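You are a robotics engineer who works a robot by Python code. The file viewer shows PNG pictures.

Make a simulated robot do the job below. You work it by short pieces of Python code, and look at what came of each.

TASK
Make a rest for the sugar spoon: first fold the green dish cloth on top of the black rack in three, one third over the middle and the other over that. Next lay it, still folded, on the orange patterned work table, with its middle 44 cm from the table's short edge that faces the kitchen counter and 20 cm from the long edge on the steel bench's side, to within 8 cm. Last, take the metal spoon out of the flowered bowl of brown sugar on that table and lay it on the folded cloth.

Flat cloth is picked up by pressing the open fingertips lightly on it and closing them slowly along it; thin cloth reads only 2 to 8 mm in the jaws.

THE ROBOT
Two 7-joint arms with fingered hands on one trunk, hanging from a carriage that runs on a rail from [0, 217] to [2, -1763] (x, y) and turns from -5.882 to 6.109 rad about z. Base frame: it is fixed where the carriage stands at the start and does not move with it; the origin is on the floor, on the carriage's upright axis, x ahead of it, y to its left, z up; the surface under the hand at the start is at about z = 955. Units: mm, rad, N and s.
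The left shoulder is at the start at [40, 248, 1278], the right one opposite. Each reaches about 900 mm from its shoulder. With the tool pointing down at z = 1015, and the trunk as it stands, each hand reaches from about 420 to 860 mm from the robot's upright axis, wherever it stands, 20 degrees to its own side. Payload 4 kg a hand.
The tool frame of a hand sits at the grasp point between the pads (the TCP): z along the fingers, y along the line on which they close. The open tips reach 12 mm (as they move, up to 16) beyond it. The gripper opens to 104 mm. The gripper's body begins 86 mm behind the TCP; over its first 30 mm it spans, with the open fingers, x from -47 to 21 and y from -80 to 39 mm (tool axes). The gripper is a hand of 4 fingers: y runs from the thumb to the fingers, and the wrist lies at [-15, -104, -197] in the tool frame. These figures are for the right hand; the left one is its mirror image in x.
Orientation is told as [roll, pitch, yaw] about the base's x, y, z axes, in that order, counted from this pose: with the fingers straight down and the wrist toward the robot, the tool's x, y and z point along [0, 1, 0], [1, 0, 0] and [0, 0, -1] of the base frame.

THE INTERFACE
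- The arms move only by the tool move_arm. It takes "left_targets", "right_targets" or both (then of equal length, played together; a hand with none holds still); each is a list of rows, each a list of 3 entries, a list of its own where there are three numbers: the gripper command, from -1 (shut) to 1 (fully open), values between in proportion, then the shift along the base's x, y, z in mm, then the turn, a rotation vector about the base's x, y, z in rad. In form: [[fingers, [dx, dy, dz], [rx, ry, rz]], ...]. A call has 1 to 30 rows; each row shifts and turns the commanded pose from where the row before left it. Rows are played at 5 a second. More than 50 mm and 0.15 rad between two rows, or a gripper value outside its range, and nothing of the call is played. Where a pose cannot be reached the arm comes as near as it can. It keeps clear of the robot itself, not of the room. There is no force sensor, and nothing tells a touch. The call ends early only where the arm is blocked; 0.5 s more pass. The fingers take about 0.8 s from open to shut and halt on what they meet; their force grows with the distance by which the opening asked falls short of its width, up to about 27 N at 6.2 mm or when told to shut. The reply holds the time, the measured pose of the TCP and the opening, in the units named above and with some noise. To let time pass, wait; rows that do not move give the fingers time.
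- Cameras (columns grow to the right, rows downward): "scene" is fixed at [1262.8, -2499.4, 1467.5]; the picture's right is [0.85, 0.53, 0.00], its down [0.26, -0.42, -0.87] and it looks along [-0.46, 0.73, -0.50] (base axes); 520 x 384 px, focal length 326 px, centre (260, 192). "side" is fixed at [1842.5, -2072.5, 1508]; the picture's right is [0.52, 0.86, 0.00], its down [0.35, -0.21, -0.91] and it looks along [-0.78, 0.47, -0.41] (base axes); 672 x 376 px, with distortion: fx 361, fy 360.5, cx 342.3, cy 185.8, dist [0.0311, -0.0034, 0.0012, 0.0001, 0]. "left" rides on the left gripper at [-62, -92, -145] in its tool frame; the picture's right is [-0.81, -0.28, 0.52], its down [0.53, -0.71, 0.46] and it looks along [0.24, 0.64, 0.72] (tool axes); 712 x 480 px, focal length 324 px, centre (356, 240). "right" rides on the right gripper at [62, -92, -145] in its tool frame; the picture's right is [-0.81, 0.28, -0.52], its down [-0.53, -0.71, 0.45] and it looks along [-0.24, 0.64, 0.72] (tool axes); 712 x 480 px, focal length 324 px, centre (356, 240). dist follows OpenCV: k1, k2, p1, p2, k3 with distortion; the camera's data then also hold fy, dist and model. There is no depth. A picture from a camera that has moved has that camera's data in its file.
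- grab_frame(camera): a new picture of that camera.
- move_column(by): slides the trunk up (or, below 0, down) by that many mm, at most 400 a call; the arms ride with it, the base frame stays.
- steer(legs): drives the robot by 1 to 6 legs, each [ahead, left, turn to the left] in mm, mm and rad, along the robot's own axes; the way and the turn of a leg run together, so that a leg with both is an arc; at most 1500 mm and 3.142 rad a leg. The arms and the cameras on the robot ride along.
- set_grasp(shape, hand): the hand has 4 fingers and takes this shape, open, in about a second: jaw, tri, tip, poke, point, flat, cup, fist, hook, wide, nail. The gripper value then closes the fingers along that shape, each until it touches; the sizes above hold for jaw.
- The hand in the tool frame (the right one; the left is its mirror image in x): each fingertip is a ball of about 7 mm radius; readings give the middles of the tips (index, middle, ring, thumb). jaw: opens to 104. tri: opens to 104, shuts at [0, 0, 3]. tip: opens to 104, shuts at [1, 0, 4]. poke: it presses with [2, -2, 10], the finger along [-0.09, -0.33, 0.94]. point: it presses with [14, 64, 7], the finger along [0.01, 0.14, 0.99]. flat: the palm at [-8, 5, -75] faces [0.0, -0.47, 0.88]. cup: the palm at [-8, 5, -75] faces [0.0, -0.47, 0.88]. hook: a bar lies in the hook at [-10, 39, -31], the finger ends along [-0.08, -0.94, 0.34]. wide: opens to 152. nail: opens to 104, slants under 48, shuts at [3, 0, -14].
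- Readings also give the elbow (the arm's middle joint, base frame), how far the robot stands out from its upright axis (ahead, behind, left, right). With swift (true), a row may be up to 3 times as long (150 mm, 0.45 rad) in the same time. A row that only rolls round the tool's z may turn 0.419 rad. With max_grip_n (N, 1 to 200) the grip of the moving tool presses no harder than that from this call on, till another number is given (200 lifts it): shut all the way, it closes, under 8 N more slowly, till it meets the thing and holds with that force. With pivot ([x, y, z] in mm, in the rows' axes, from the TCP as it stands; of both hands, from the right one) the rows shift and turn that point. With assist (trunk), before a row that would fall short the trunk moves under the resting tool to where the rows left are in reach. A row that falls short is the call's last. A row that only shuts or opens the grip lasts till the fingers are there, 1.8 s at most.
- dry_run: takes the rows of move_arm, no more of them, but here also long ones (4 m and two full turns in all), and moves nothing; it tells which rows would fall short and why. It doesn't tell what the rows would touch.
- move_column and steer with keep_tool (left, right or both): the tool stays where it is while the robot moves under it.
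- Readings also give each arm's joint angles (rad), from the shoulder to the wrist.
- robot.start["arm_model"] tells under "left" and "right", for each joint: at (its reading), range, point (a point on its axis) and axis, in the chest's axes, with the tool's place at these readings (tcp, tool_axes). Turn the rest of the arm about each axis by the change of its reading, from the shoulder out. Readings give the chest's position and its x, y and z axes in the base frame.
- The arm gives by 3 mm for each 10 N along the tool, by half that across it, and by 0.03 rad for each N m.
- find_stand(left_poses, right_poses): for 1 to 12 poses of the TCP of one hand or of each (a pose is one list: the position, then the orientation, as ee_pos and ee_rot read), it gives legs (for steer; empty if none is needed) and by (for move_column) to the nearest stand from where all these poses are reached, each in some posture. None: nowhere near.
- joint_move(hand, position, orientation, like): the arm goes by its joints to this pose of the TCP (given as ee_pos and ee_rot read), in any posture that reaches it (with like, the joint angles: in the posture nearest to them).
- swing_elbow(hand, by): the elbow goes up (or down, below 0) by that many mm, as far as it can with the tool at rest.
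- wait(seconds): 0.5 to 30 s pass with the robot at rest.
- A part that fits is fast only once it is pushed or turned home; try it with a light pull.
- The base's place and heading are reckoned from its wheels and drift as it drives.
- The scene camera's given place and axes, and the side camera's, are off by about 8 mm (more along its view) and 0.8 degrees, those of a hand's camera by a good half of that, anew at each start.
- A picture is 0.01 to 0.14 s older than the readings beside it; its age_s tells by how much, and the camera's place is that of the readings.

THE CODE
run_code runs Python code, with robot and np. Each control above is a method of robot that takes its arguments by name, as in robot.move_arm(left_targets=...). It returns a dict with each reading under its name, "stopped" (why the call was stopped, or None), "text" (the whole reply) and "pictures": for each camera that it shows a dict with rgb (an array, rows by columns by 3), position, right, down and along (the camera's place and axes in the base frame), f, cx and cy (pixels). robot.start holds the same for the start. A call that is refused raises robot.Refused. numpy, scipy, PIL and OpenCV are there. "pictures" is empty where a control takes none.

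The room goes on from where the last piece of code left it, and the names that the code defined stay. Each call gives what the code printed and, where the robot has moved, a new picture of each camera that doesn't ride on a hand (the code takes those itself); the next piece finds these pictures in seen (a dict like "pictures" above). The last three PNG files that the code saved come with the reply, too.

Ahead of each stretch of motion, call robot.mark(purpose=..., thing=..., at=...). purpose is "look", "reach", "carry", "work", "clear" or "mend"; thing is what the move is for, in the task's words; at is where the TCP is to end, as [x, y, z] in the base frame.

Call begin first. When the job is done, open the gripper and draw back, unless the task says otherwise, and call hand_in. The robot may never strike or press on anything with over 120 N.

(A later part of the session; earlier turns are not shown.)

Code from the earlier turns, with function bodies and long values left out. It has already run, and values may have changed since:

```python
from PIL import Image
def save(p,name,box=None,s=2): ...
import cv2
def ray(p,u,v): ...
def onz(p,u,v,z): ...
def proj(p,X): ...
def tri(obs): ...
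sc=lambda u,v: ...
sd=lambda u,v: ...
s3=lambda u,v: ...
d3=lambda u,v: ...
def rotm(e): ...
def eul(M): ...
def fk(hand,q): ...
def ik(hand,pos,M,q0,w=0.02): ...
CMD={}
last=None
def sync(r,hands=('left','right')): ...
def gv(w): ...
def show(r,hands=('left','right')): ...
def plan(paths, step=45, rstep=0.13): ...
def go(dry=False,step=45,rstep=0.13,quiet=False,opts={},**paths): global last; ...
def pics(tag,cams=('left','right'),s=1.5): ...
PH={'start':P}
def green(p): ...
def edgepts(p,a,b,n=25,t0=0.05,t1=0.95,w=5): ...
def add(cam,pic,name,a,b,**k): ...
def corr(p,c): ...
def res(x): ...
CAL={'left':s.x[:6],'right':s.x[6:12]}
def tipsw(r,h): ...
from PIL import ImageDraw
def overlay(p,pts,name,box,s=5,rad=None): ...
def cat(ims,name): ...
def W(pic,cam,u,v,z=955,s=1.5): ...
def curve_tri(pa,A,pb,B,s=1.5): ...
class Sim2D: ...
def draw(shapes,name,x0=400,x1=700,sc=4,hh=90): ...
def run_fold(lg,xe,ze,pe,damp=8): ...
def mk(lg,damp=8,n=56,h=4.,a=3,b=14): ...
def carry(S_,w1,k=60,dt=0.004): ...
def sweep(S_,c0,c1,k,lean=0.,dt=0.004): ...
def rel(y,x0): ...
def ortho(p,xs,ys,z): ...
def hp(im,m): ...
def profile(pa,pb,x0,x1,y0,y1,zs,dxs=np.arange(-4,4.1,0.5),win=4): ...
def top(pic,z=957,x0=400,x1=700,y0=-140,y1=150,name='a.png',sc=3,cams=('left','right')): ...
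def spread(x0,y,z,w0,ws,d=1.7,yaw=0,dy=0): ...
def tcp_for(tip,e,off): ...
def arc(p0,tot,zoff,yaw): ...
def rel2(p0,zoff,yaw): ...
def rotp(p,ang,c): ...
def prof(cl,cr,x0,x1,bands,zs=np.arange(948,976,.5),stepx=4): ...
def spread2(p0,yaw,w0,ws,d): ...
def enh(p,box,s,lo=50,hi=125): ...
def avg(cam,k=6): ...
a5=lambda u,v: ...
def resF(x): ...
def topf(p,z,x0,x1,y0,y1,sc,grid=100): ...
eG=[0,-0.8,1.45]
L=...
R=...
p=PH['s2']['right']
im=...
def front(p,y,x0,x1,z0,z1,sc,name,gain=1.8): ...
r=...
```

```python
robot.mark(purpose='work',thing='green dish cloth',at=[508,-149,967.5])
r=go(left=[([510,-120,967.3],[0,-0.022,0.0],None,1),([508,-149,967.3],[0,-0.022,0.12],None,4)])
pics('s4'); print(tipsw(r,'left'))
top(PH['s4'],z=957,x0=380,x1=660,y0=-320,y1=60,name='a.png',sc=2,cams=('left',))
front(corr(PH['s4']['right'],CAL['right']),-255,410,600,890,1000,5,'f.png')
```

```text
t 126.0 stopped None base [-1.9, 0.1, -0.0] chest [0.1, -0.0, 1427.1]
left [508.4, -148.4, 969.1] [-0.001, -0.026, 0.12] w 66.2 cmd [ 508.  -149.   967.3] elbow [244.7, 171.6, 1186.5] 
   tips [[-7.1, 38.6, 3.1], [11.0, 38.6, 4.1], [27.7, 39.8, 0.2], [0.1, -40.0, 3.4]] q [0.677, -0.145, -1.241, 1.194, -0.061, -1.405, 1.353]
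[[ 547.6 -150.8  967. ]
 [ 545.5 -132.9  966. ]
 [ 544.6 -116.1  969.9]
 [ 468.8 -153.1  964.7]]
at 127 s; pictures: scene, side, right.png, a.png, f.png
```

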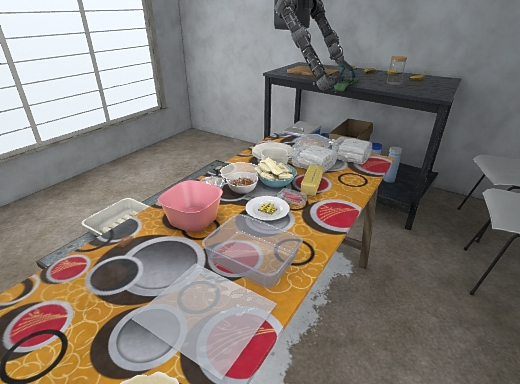

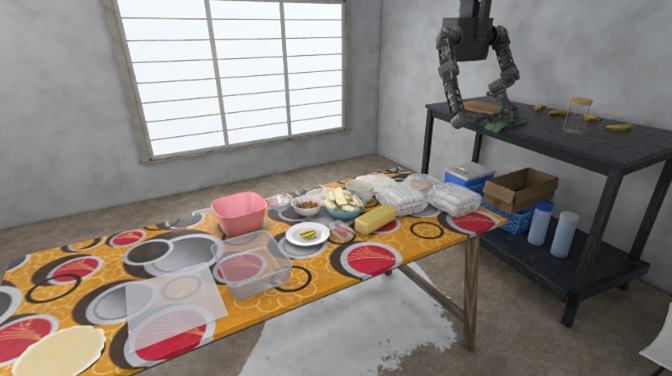

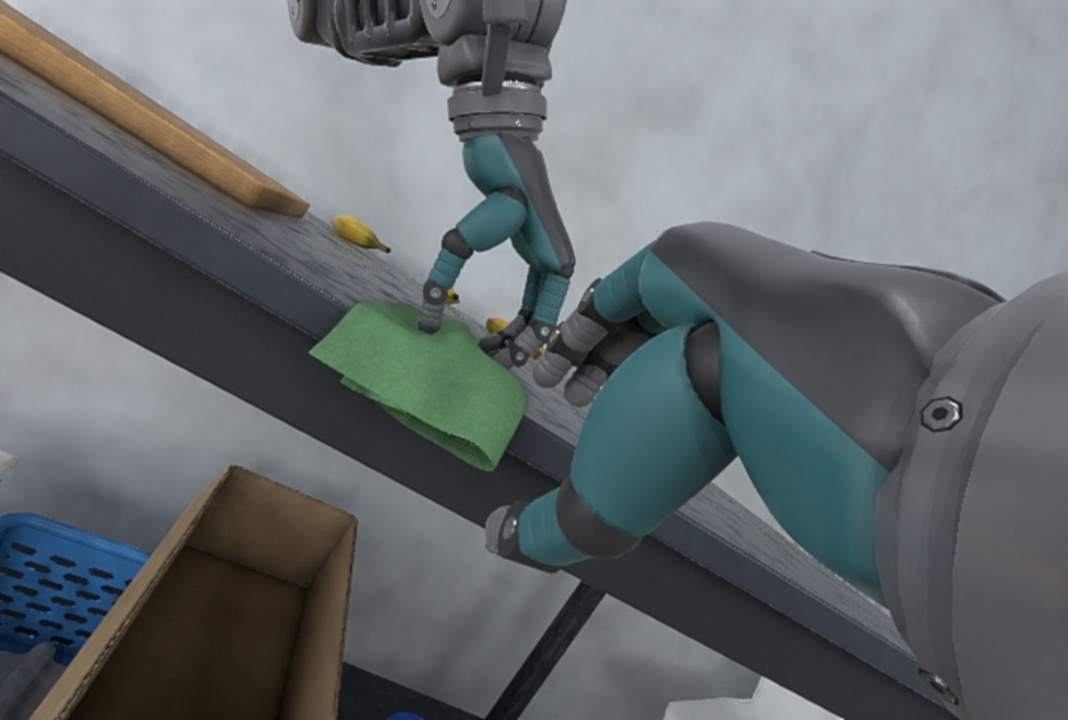

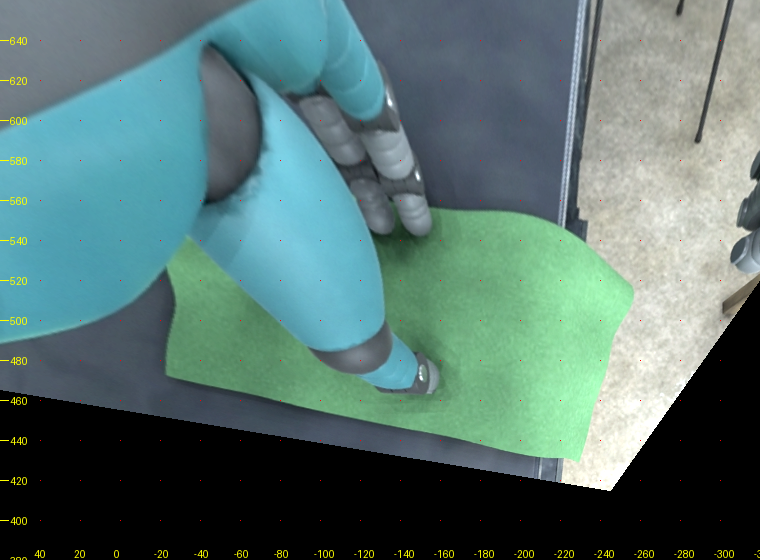

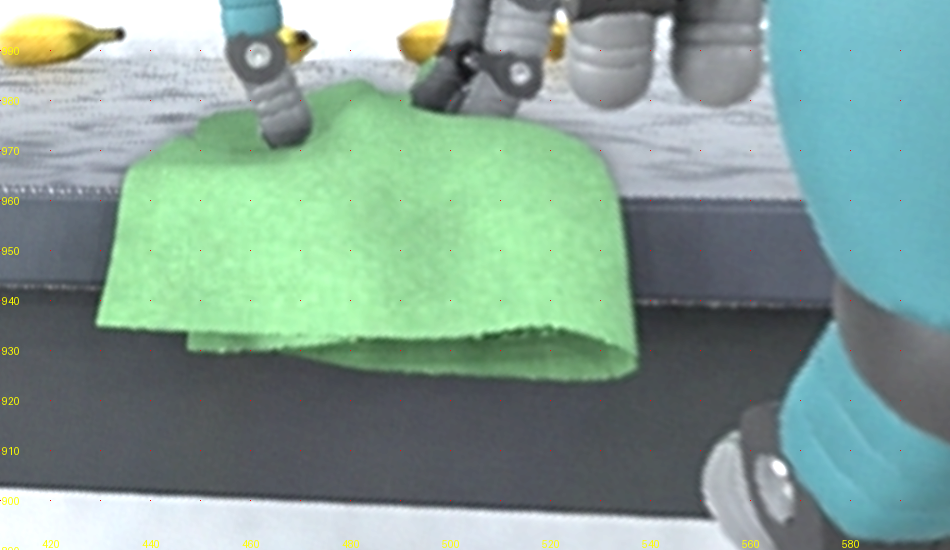

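```python
pl=corr(PH['s4']['left'],CAL['left']); pr=corr(PH['s4']['right'],CAL['right'])
print(pl['position'],pr['position'])
def tri2(o1,d1,o2,d2):
    d1=d1/np.linalg.norm(d1);d2=d2/np.linalg.norm(d2)
    t=np.linalg.lstsq(np.c_[d1,-d2],o2-o1,rcond=None)[0];a=o1+t[0]*d1;b=o2+t[1]*d2
    return (a+b)/2,np.linalg.norm(a-b)
for XL,XR in [((431,-229.5,957),(429.5,-255,935.5)),((512,-256,957),(537.5,-255,927.5))]:
    print(tri2(pl['position'],np.array(XL)-pl['position'],pr['position'],np.array(XR)-pr['position']))
save(PH['s4']['left'],'left.png',box=(400,80,712,400),s=3)
save(PH['s4']['right'],'right.png',box=(190,170,400,390),s=4)
```

```text
[ 425.7 -218.7 1112.3] [ 432.2 -487.6  998.4]
(array([ 430.6, -231.5,  929.2]), np.float64(2.7285047459085745))
(array([ 530.9, -263.7,  928.9]), np.float64(5.77790859656321))
at 127 s; pictures: left.png, right.png
```

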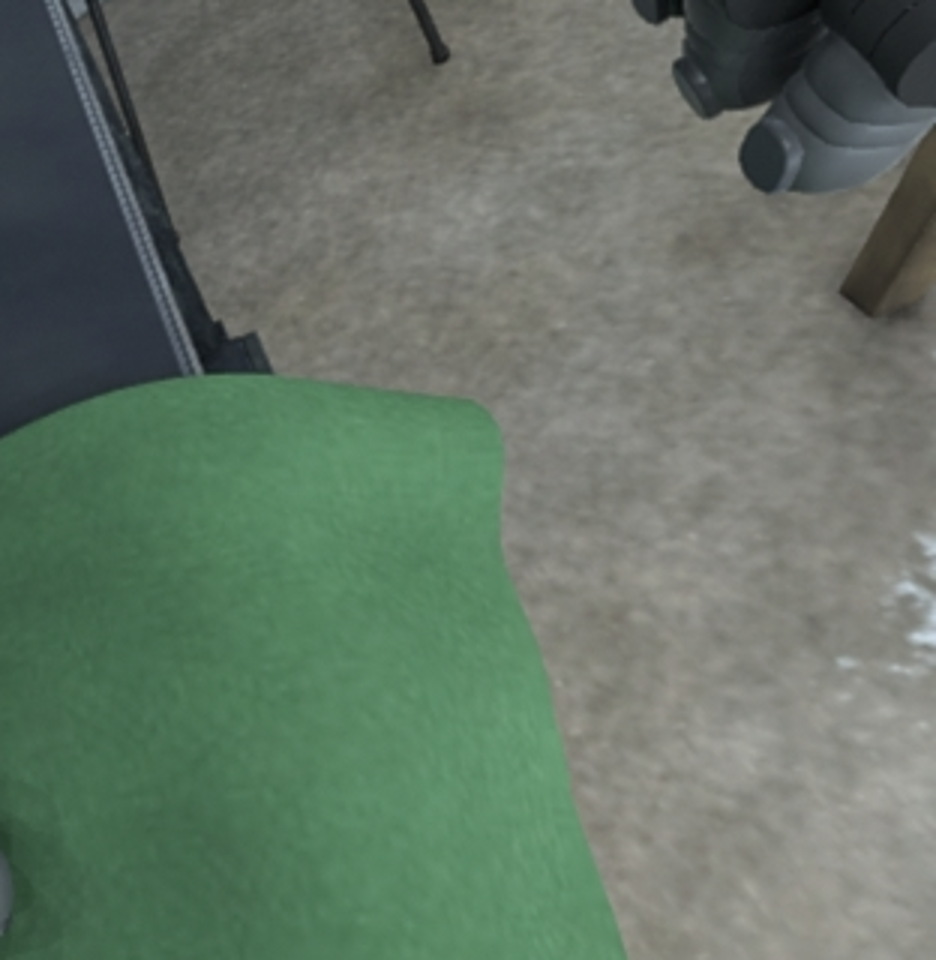

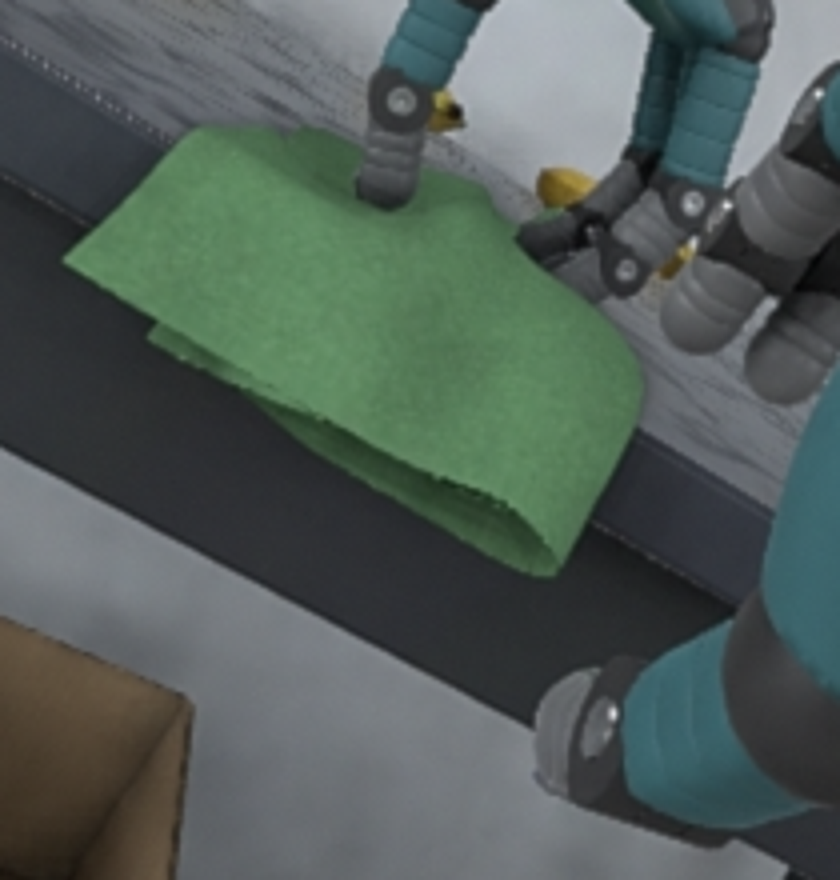

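```python
robot.mark(purpose='reach',thing='green dish cloth',at=[488,-217,944])
eG=[0,-1.0,1.35]
R=[([478,-272,943],eG,gv(74),3),([488,-217,944],None,None,3)]
d=go(dry=True,right=R)
if 'every row is in reach' in d['text']:
    r=go(right=R)
    pics('s5'); print(tipsw(r,'right'),tipsw(r,'left'))
```

```text
6 rows: every row is in reach
right fingertips at the last pose, as now bent (base frame): [[487.0, -194.0, 973.0], [504.0, -198.0, 973.0], [520.0, -204.0, 976.0], [485.0, -234.0, 914.0]]
t 129.2 stopped None base [-1.9, 0.1, -0.0] chest [0.1, -0.3, 1427.0]
right [488.2, -217.9, 945.2] [0.007, -1.001, 1.34] w 73.8 cmd [ 488. -217.  944.] elbow [243.1, -424.4, 1246.5] 
   tips [[5.9, 44.7, 3.9], [-11.6, 44.3, 4.6], [-27.6, 44.5, -0.5], [-0.9, -45.2, 3.0]] q [0.88, 0.667, -1.958, 0.761, 0.529, 1.454, 0.593]
[[ 488.7 -189.9  980.8]
 [ 505.8 -193.4  980. ]
 [ 520.5 -201.1  982.8]
 [ 484.1 -239.4  905.5]] [[ 534.2 -150.3  965.5]
 [ 534.6 -133.7  966.2]
 [ 526.3 -117.1  969.3]
 [ 476.5 -151.6  964.9]]
at 129 s; pictures: scene, side, left.png, right.png
```

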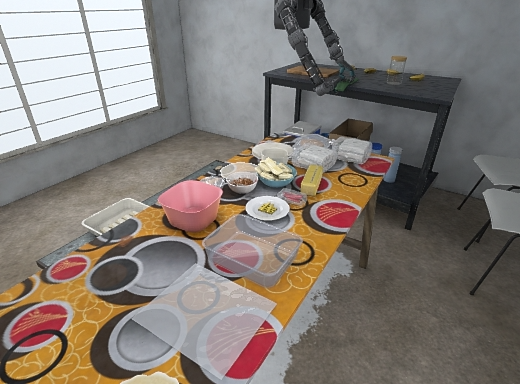

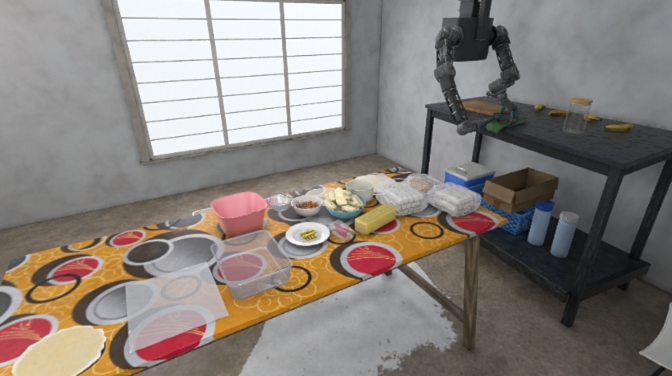

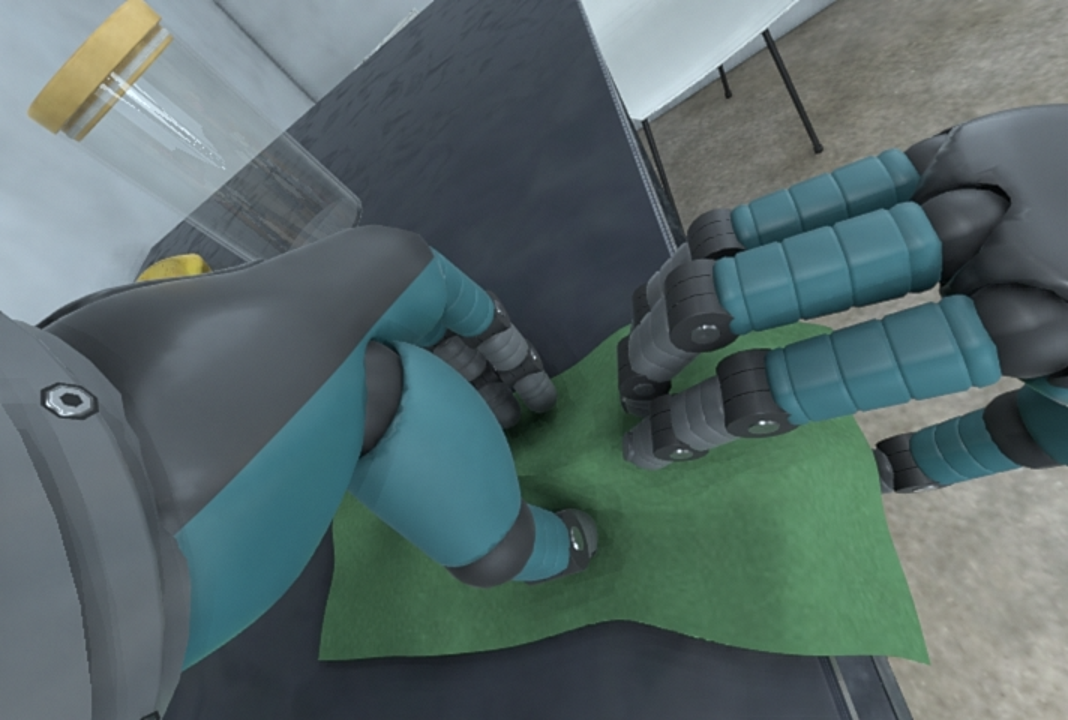

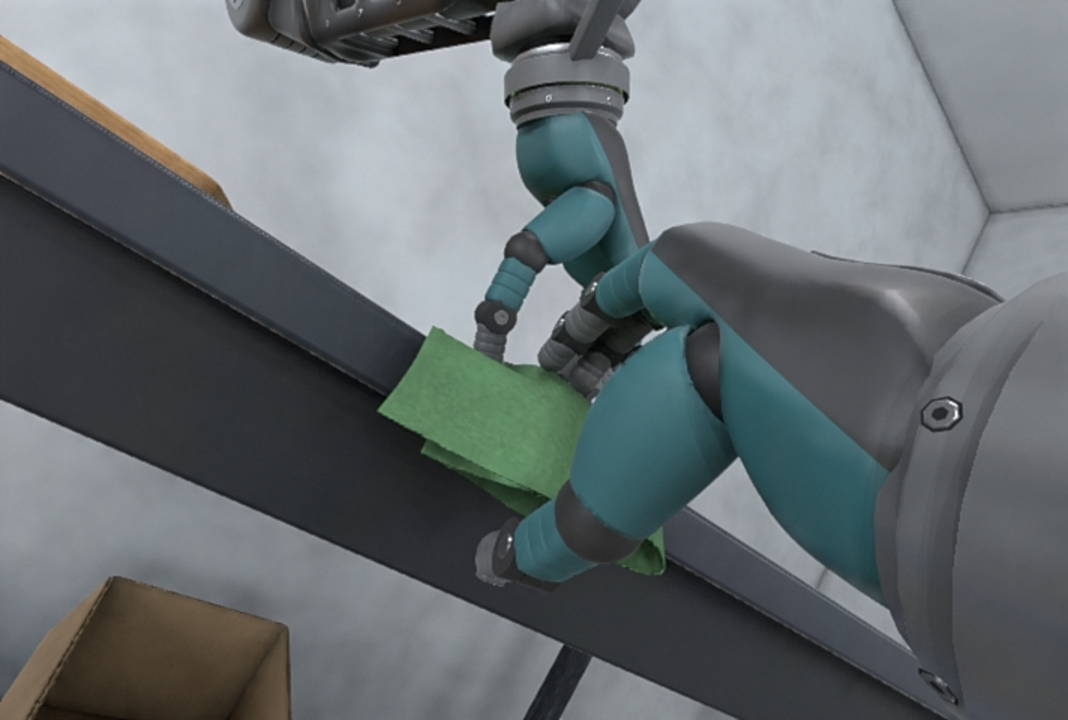

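```python
save(PH['s5']['right'],'right.png',box=(240,200,460,410),s=4)
p4=corr(PH['s4']['right'],CAL['right']);p5=corr(PH['s5']['right'],CAL['right'])
print(tri([(p4,341/1.5,383/1.5),(p5,421/1.5,452/1.5)]))
print(tri([(p4,309/1.5,352/1.5),(p5,378/1.5,410/1.5)]))
print(tri([(p4,490/1.5,470/1.5),(p5,663/1.5,573/1.5)]))
def onx(p,u,v,y):
    o,d=ray(p,u,v);return o+d*(y-o[1])/d[1]
for y in (-222,-230,-238,-246):
    print(y,[onx(p4,190+u/4,170+v/4,y).round(0) for u,v in [(260,410),(320,455),(400,500)]],[onx(p5,u/1.5,v/1.5,y).round(0) for u,v in [(470,481),(495,498),(520,513)]])
```

```text
(array([ 450.2, -223.4,  920.8]), [0.2, 0.2])
(array([ 429.3, -227.4,  927.2]), [0.9, 0.9])
(array([ 534.5, -257.1,  927.1]), [0.2, 0.2])
-222 [array([ 476., -222.,  918.]), array([ 492., -222.,  916.]), array([ 512., -222.,  915.])] [array([ 471., -222.,  920.]), array([ 483., -222.,  919.]), array([ 496., -222.,  918.])]
-230 [array([ 475., -230.,  921.]), array([ 490., -230.,  918.]), array([ 509., -230.,  918.])] [array([ 467., -230.,  921.]), array([ 479., -230.,  920.]), array([ 490., -230.,  919.])]
-238 [array([ 473., -238.,  923.]), array([ 488., -238.,  921.]), array([ 507., -238.,  920.])] [array([ 463., -238.,  922.]), array([ 474., -238.,  921.]), array([ 485., -238.,  920.])]
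-246 [array([ 472., -246.,  926.]), array([ 486., -246.,  923.]), array([ 505., -246.,  923.])] [array([ 459., -246.,  923.]), array([ 469., -246.,  922.]), array([ 479., -246.,  922.])]
at 129 s; pictures: right.png
```

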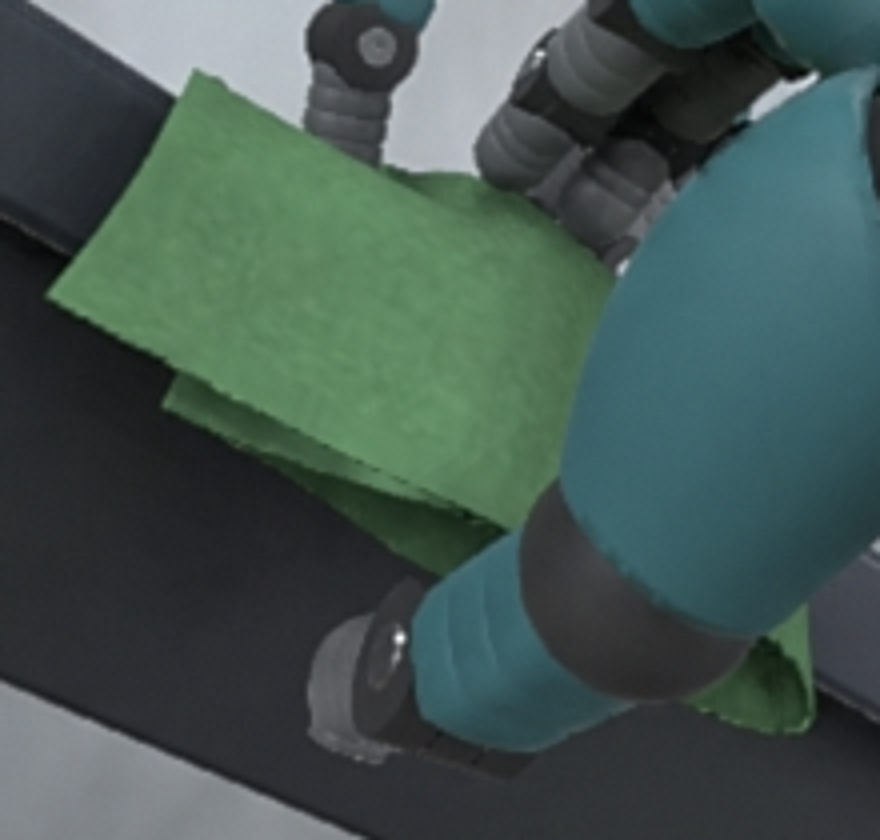

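```python
p2=corr(PH['s2']['right'],CAL['right'])
def plane(p,a,b):
    o,d1=ray(p,a[0]/1.5,a[1]/1.5);_,d2=ray(p,b[0]/1.5,b[1]/1.5);n=np.cross(d1,d2);n/=np.linalg.norm(n);return n,n@o
def line_at(pl1,pl2,x):
    A=np.array([pl1[0],pl2[0],[1,0,0]]);return np.linalg.solve(A,[pl1[1],pl2[1],x])
print('apron bottom',line_at(plane(p2,(0,272),(870,720)),plane(p5,(0,402),(760,720)),485))
print('board bottom',line_at(plane(p2,(0,126),(565,481)),plane(p5,(0,172),(388,398)),485))
print('board top',line_at(plane(p2,(0,76),(572,445)),plane(p5,(0,66),(428,337)),485))
save(PH['s2']['right'],'a.png',s=1.5)
```

```text
apron bottom [ 485.  -152.4  859.5]
board bottom [ 485.  -172.2  926.7]
board top [ 485.  -205.6  955.3]
at 129 s; pictures: a.png
```

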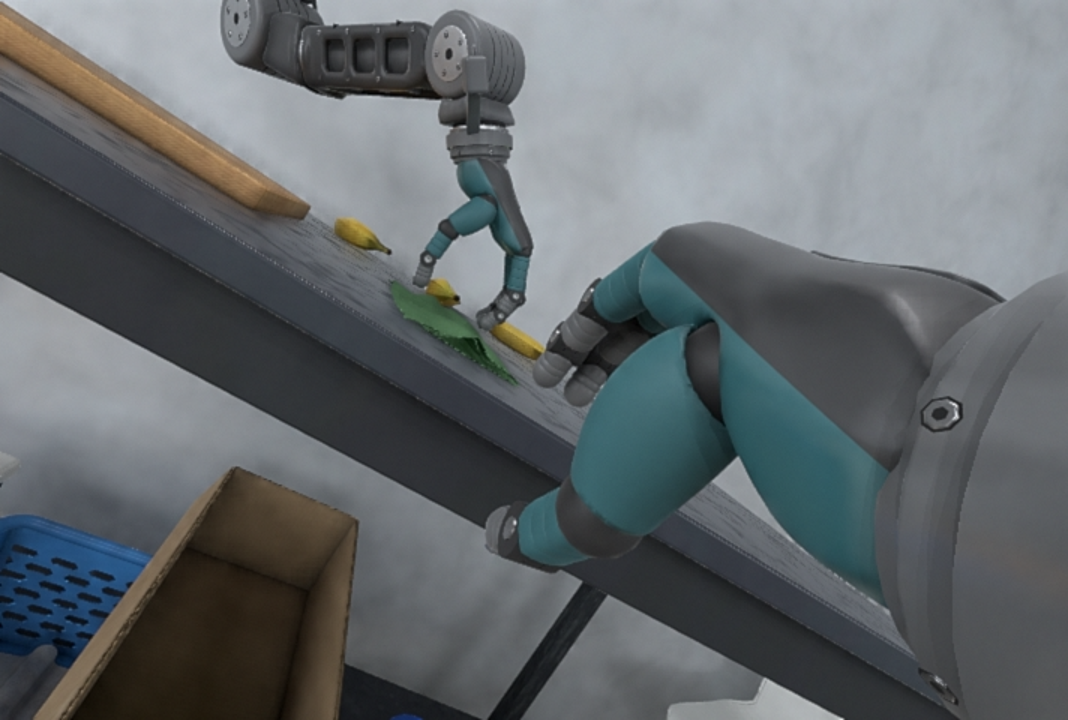

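```python
robot.mark(purpose='reach',thing='green dish cloth',at=[487,-229,951])
eG=[0,-1.15,1.35]
def thumb_wp(t,w,e=eG): return (tcp_for(t,e,[0,-(w/2+8),3])-np.array([0,-0.5,1.2]),e,gv(w))
R=[thumb_wp([488,-221,907],72)+(3,),thumb_wp([487,-225,921],54)+(2,),thumb_wp([486,-231,934],34)+(2,)]
L=[([507,-143,1000],None,None),([505,-115,1050],None,None),([503,-80,1100],[0,0,0.05],None)]
print(R)
d=go(dry=True,right=R,left=L)
if 'every row is in reach' in d['text']:
    r=go(right=R,left=L,opts={'max_grip_n':15})
    pics('s6'); print(tipsw(r,'right'))
    save(PH['s6']['right'],'right.png',box=(220,170,460,410),s=4)
```

```text
[(array([ 491.3, -205.6,  947.2]), [0, -1.15, 1.35], 0.3846153846153846, 3), (array([ 489.5, -213.2,  953. ]), [0, -1.15, 1.35], 0.03846153846153855, 2), (array([ 487.6, -223.2,  956.8]), [0, -1.15, 1.35], -0.34615384615384615, 2)]
7 rows: every row is in reach
left fingertips at the last pose, as now bent (base frame): [[528.0, -84.0, 1095.0], [529.0, -67.0, 1096.0], [523.0, -51.0, 1099.0], [471.0, -81.0, 1096.0]]
right fingertips at the last pose, as now bent (base frame): [[487.0, -201.0, 997.0], [503.0, -205.0, 997.0], [519.0, -212.0, 999.0], [485.0, -238.0, 916.0]]
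t 131.8 stopped None base [-1.9, 0.1, -0.0] chest [-0.7, -0.5, 1426.0]
right [487.8, -222.3, 958.4] [0.004, -1.152, 1.345] w 33.0 cmd [ 487.6 -223.2  956.8] elbow [240.5, -400.7, 1221.6] 
   tips [[5.4, 23.8, 3.9], [-10.1, 23.8, 3.1], [-26.8, 24.1, 0.0], [0.0, -24.3, 3.1]] q [0.805, 0.578, -1.894, 0.565, 0.583, 1.658, 0.627]
left [502.8, -80.1, 1101.0] [-0.001, 0.005, 0.05] w 62.1 cmd [ 503.  -80. 1100.] elbow [299.0, 262.7, 1228.4] 
   tips [[-6.2, 38.3, 3.8], [10.7, 38.7, 2.6], [28.1, 40.2, 1.2], [-0.2, -39.8, 1.7]] q [0.892, 0.133, -1.241, 1.684, 0.272, -1.667, 1.288]
[[ 485.5 -208.2  978.6]
 [ 500.4 -212.3  978.9]
 [ 516.1 -218.7  980.4]
 [ 486.2 -229.2  934.9]]
at 132 s; pictures: scene, side, left.png, right.png
```

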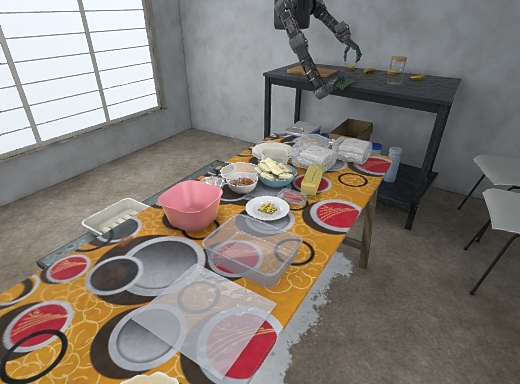

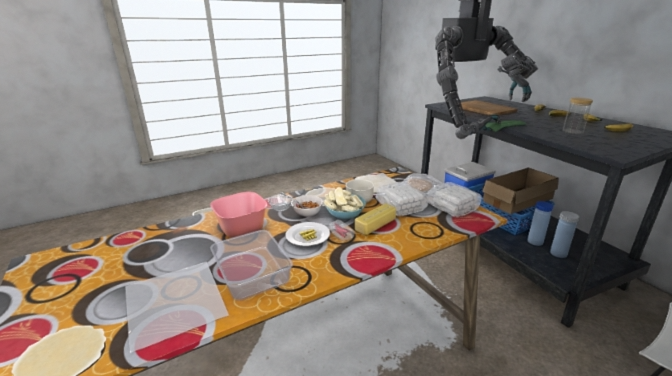

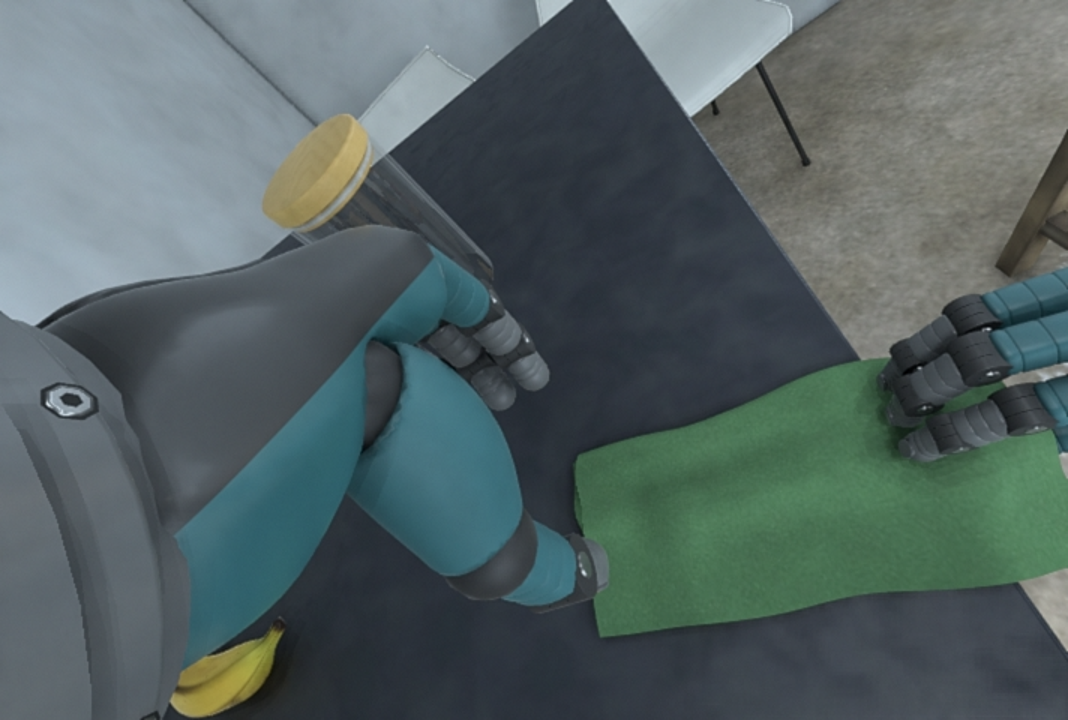

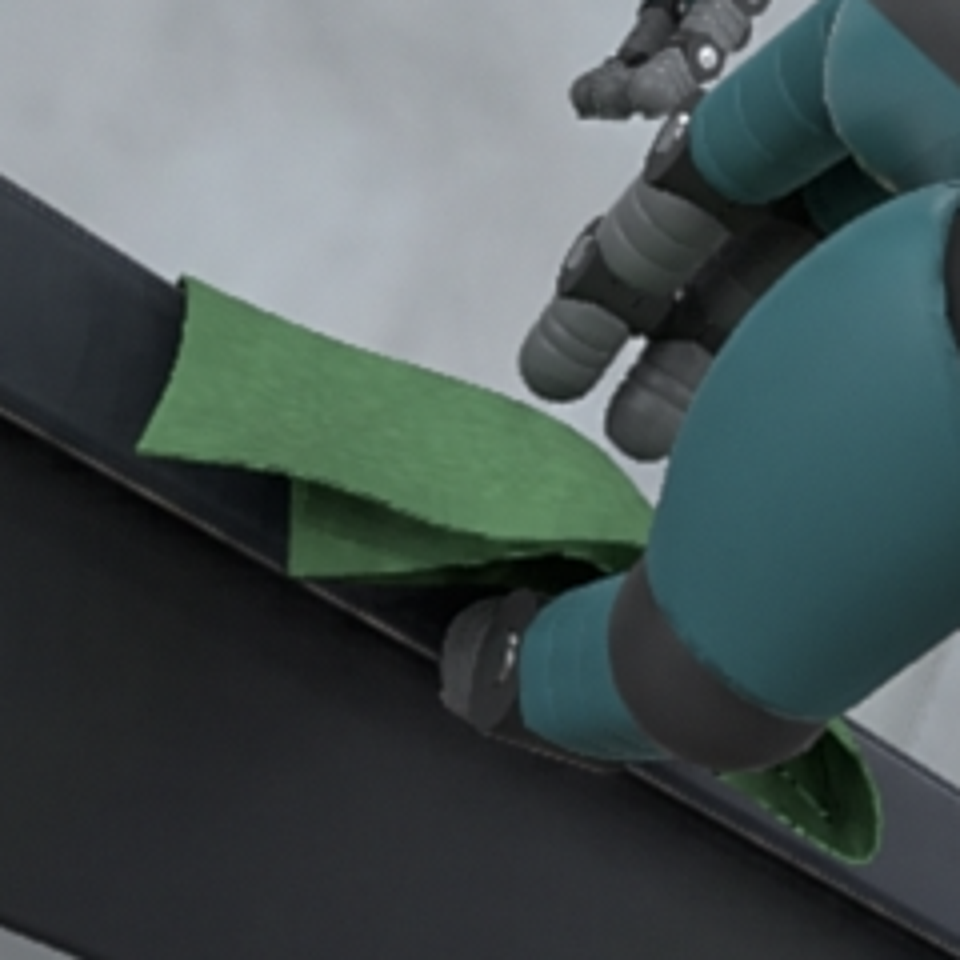

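```python
r=go(right=[([487,-229,956],None,gv(12),2),([487,-230,956],None,-1,1),(None,None,-1,2)],opts={'max_grip_n':15})
pics('s7'); print(tipsw(r,'right'))
save(PH['s7']['right'],'right.png',box=(220,170,460,410),s=4)
```

```text
t 133.5 stopped None base [-1.9, 0.1, -0.0] chest [-0.6, -0.5, 1426.0]
right [488.0, -230.9, 957.6] [0.0, -1.154, 1.349] w 8.8 cmd [ 487. -230.  956.] elbow [240.0, -396.7, 1215.9] 
   tips [[7.0, 10.1, 3.2], [-10.9, 9.7, 3.0], [-28.2, 8.2, -0.2], [1.6, -5.0, 1.1]] q [0.796, 0.569, -1.89, 0.527, 0.583, 1.686, 0.639]
[[ 482.7 -222.5  965.5]
 [ 500.1 -226.8  965.3]
 [ 516.2 -234.   965.2]
 [ 486.2 -231.5  952.6]]
at 134 s; pictures: scene, side, left.png, right.png
```

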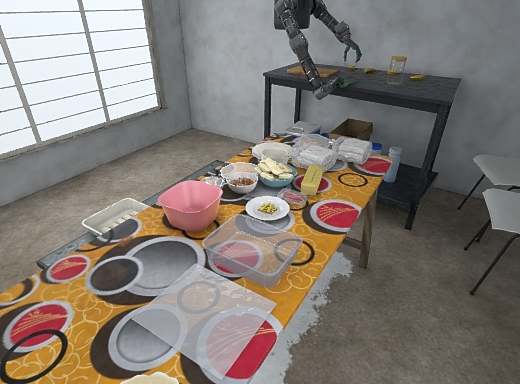

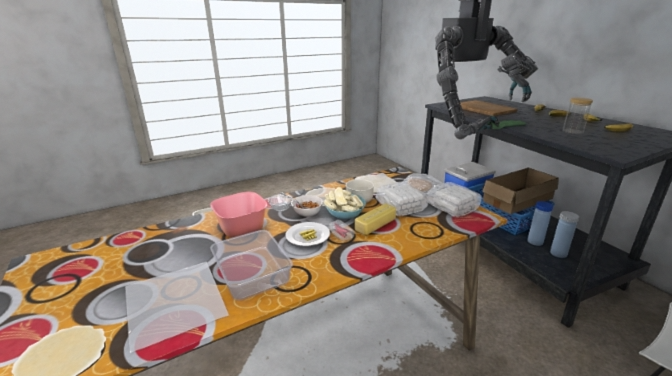

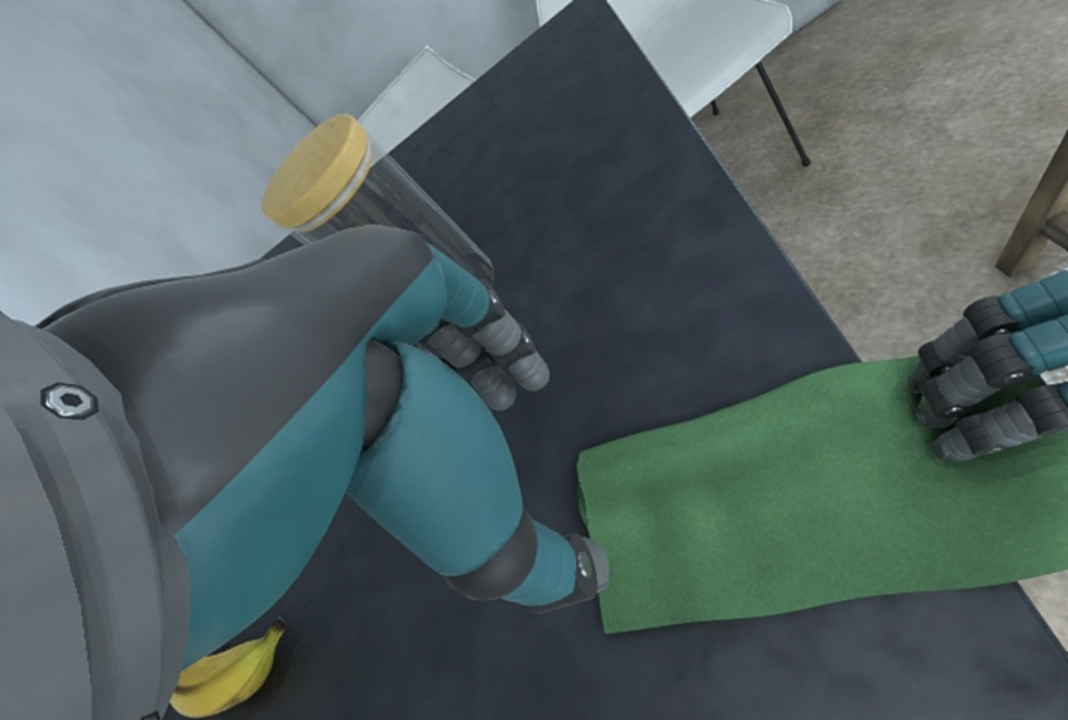

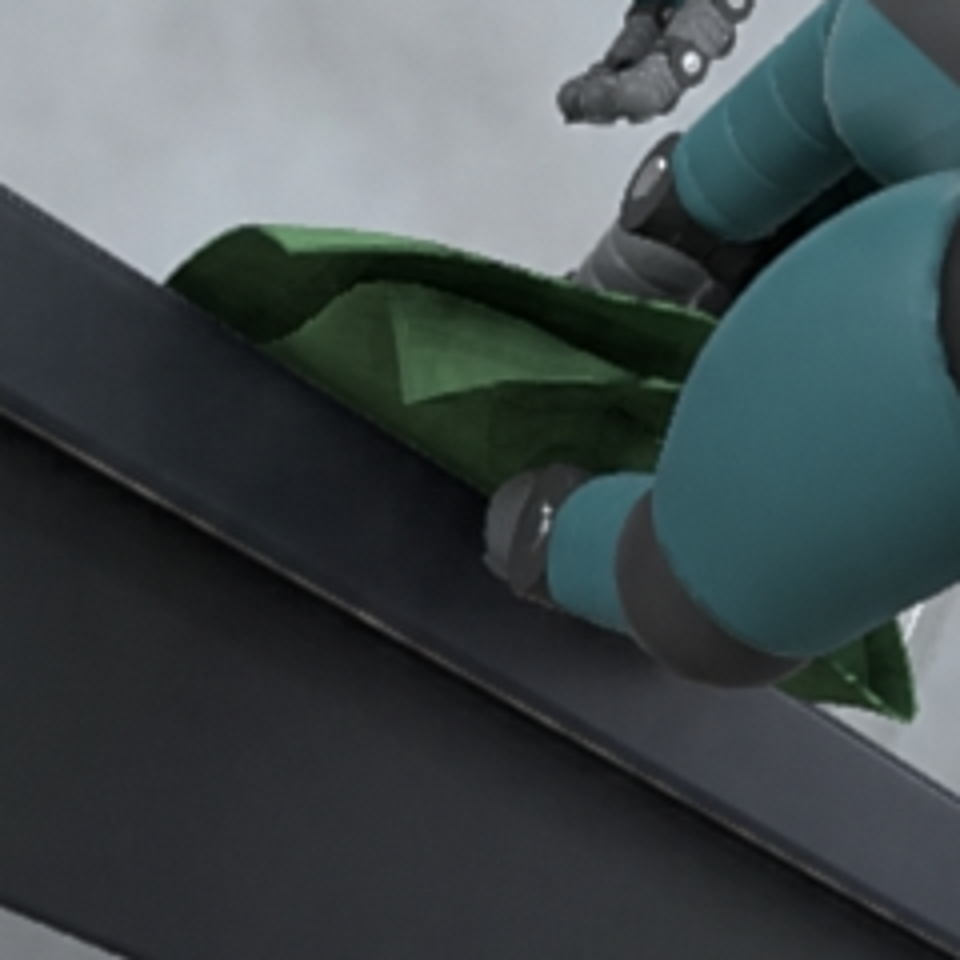

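```python
robot.mark(purpose='carry',thing='green dish cloth',at=[495,-190,1190])
R=[([487,-230,975],[0,-1.12,1.35],-1,2),([489,-212,1050],[0,-0.85,1.33],-1,3),([492,-190,1130],[0,-0.62,1.3],-1,3),([495,-190,1190],[0,-0.5,1.2],-1,3)]
L=[([500,-30,1120],None,None),([490,80,1150],None,None),([480,190,1170],None,None),([470,280,1170],[0,0,0],None)]
d=go(dry=True,right=R,left=L)
if 'every row is in reach' in d['text']:
    r=go(right=R,left=L,opts={'max_grip_n':15})
    pics('s8')
    for c,box in (('scene',(290,0,420,110)),('side',(430,10,580,150))):
        p=robot.grab_frame(camera=c)['pictures'][c]; PH['s8'][c]=p
    cat([Image.fromarray(PH['s8']['scene']['rgb']).crop((290,0,420,110)).resize((780,660),Image.BICUBIC),Image.fromarray(PH['s8']['side']['rgb']).crop((440,20,570,150)).resize((660,660),Image.BICUBIC)],'a.png')
```

```text
11 rows: every row is in reach
left fingertips at the last pose, as now bent (base frame): [[507.0, 274.0, 1165.0], [507.0, 291.0, 1166.0], [508.0, 308.0, 1168.0], [428.0, 281.0, 1166.0]]
right fingertips at the last pose, as now bent (base frame): [[493.0, -178.0, 1194.0], [509.0, -185.0, 1194.0], [524.0, -194.0, 1196.0], [493.0, -194.0, 1188.0]]
STOPPED t: 136.6
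left_ee_pos: [479.9, 148.6, 1163.3]
left_ee_rot: [-0.01, 0.003, 0.045]
left_gripper_width: 62.1
left_shape: jaw
left_fingertips: [[-6.2, 38.3, 3.8], [10.7, 38.7, 2.6], [28.1, 40.2, 1.2], [-0.2, -39.8, 1.7]]
left_joint angles: [0.691, 0.757, -0.852, 2.232, 0.499, -1.653, 1.066]
left_elbow: [218.6, 455.7, 1248.2]
right_ee_pos: [490.6, -196.1, 1103.3]
right_ee_rot: [0.008, -0.695, 1.311]
right_gripper_width: 8.2
right_shape: jaw
right_fingertips: [[7.0, 10.1, 3.2], [-11.8, 8.9, 3.5], [-28.8, 6.0, -0.3], [1.6, -5.0, 1.1]]
right_joint angles: [1.447, 1.138, -2.079, 1.663, 0.209, 0.766, 0.92]
right_elbow: [195.0, -532.5, 1393.3]
left joints allow a turn about the tool's z of: [4.189, -0.524]
right joints allow a turn about the tool's z of: [0.873, -4.538]
trunk travel left (down, up): [-550.0, 213.0]
robot x, y, heading: [-1.9, 0.2, -0.0]
stands out: [550.0, 94.0, 534.0, 606.0]
chest position: [0.7, 0.4, 1428.7]
chest axes: [[1.0, 0.0001, 0.0], [-0.0001, 1.0, 0.0001], [0.0, -0.0001, 1.0]]
stopped in row 9 (left hand): the arm was blocked; the commanded pose is now the measured one
t 136.6 stopped stopped in row 9 (left hand): the arm was blocked; the commanded pose is now the measured one base [-1.9, 0.2, -0.0] chest [0.7, 0.4, 1428.7]
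right [490.6, -196.1, 1103.3] [0.008, -0.695, 1.311] w 8.2 cmd [ 495. -190. 1190.] elbow [195.0, -532.5, 1393.3] 
   tips [[7.0, 10.1, 3.2], [-11.8, 8.9, 3.5], [-28.8, 6.0, -0.3], [1.6, -5.0, 1.1]] q [1.447, 1.138, -2.079, 1.663, 0.209, 0.766, 0.92]
left [479.9, 148.6, 1163.3] [-0.01, 0.003, 0.045] w 62.1 cmd [ 470.  280. 1170.] elbow [218.6, 455.7, 1248.2] 
   tips [[-6.2, 38.3, 3.8], [10.7, 38.7, 2.6], [28.1, 40.2, 1.2], [-0.2, -39.8, 1.7]] q [0.691, 0.757, -0.852, 2.232, 0.499, -1.653, 1.066]
at 137 s; pictures: scene, side, left.png, right.png, a.png
```

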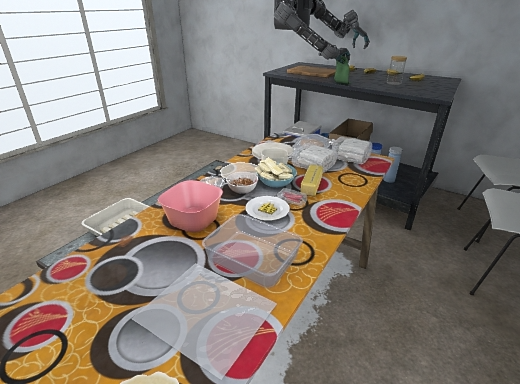

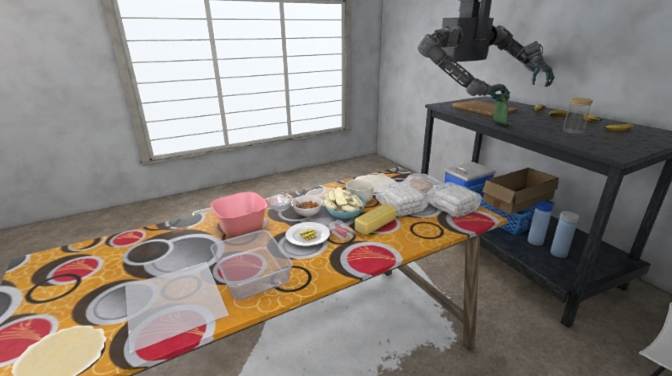

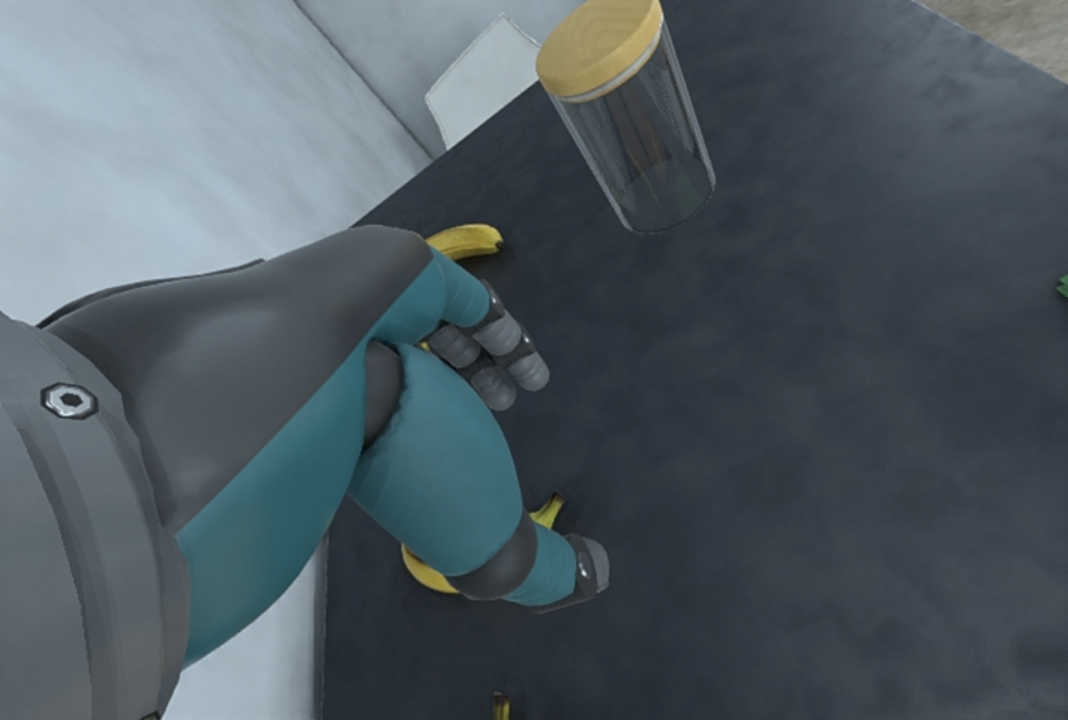

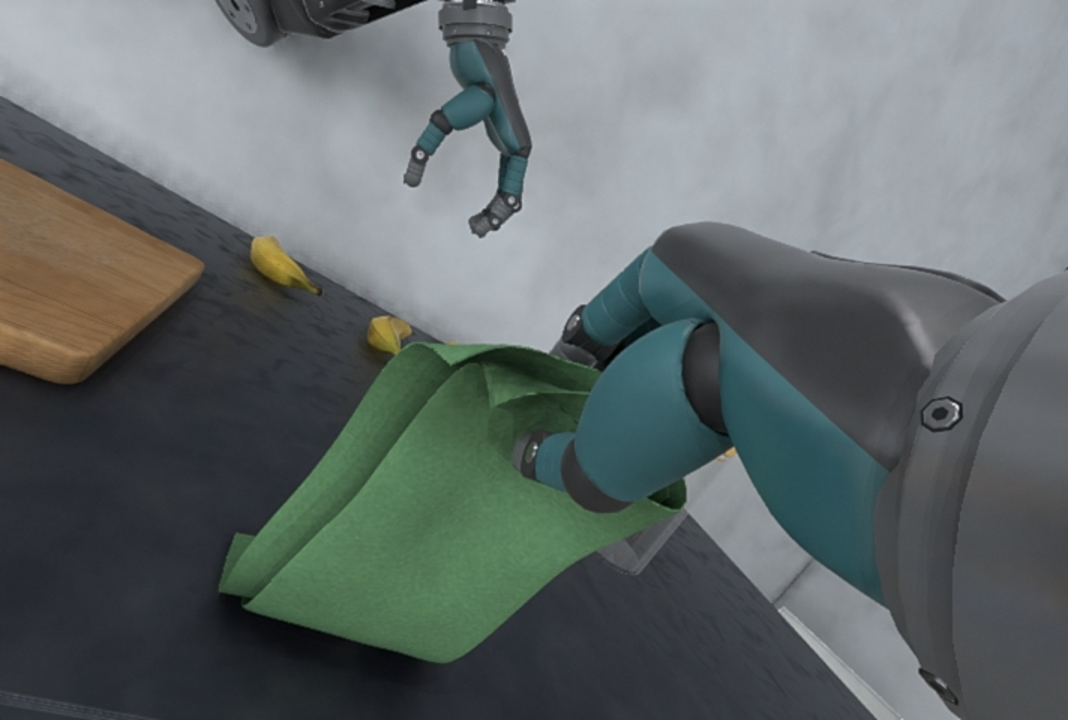

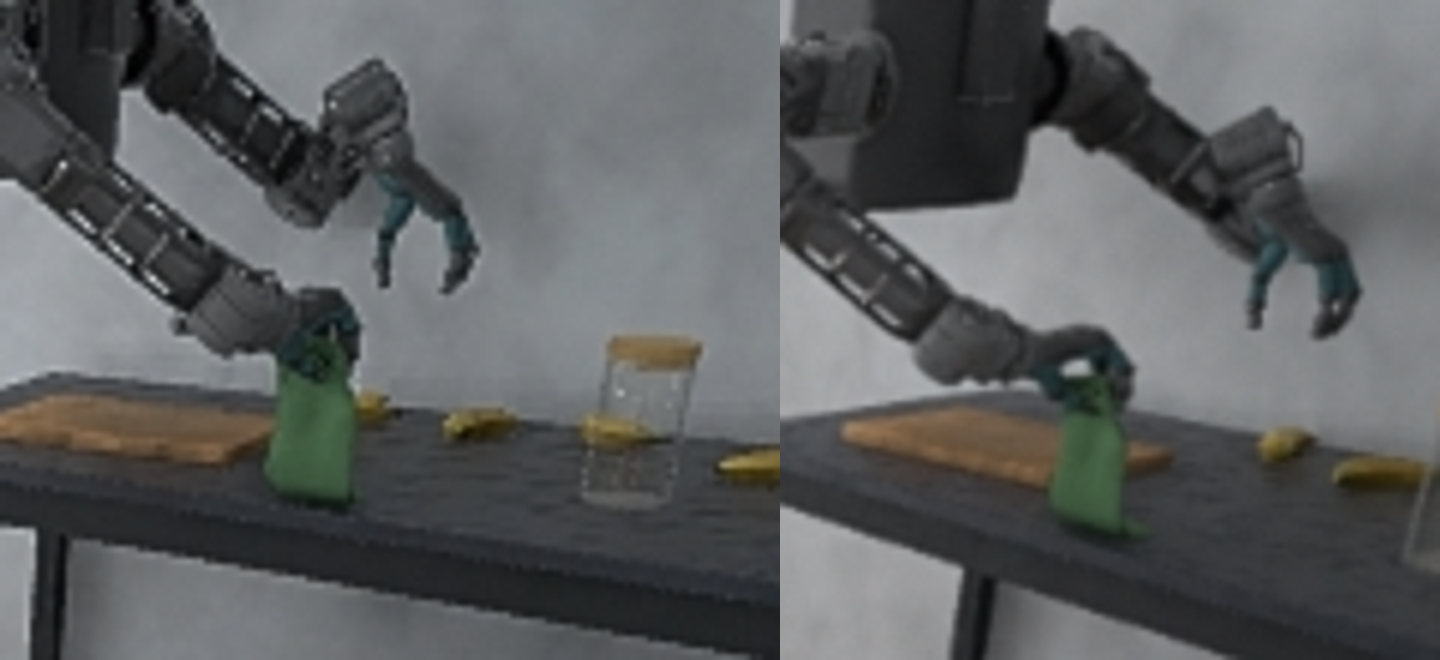

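```python
sync(last)
print(CMD['right']['g'])
for uv in [(325,700),(328,540),(352,225),(440,160),(535,85)]: print(uv,W(PH['s8'],'left',*uv,z=955))
sc=corr(PH['s8']['scene'],CAL['scene']); sd=corr(PH['s8']['side'],CAL['side'])
for uv in [(384,257),(520,283),(870,378),(960,400)]: print('scene floor',uv,onz(sc,uv[0]/2,uv[1]/2,0))
for uv in [(755,305),(830,330),(1300,565),(1340,585)]: print('side floor',uv,onz(sd,uv[0]/2,uv[1]/2,0))
# where was the elbow heading
for p in ([480,150,1163],[480,190,1170],[477,220,1170],[473,250,1170]):
    q,e1,e2,pts=ik('left',np.array(p)-np.array([0,0,1428]),rotm([0,0,0.04]),np.array(last['left_joint angles']))
    print(p,q.round(2),e1,pts[3]+[0,0,1428])
```

```text
-1
(325, 700) [485.5 497.1 955. ]
(328, 540) [630.  499.6 955. ]
(352, 225) [1184.9  464.4  955. ]
(440, 160) [1175.5  266.5  955. ]
(535, 85) [1179.7   77.6  955. ]
scene floor (384, 257) [-1654.8   494.      0. ]
scene floor (520, 283) [-674.4  604.6    0. ]
scene floor (870, 378) [1255.5  516.1    0. ]
scene floor (960, 400) [1609.1  522.7    0. ]
side floor (755, 305) [-1682.3   537.6     0. ]
side floor (830, 330) [-1102.3   654.9     0. ]
side floor (1300, 565) [1224.8  555.3    0. ]
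side floor (1340, 585) [1327.2  550.5    0. ]
[480, 150, 1163] [ 0.7  0.8 -0.8  2.2  0.5 -1.6  1.1] 4.775005208575788e-05 [ 216.   454.9 1247.5]
[480, 190, 1170] [ 0.7  0.9 -0.8  2.3  0.6 -1.6  1. ] 0.0038364142240015697 [ 193.1  485.2 1264.8]
[477, 220, 1170] [ 0.6  1.  -0.7  2.3  0.6 -1.5  1. ] 0.007625361289914783 [ 171.4  507.9 1281.2]
[473, 250, 1170] [ 0.6  1.1 -0.7  2.3  0.7 -1.4  1. ] 0.01244084806985597 [ 148.4  529.6 1304.1]
at 137 s; pictures: none, as the robot has not moved
```

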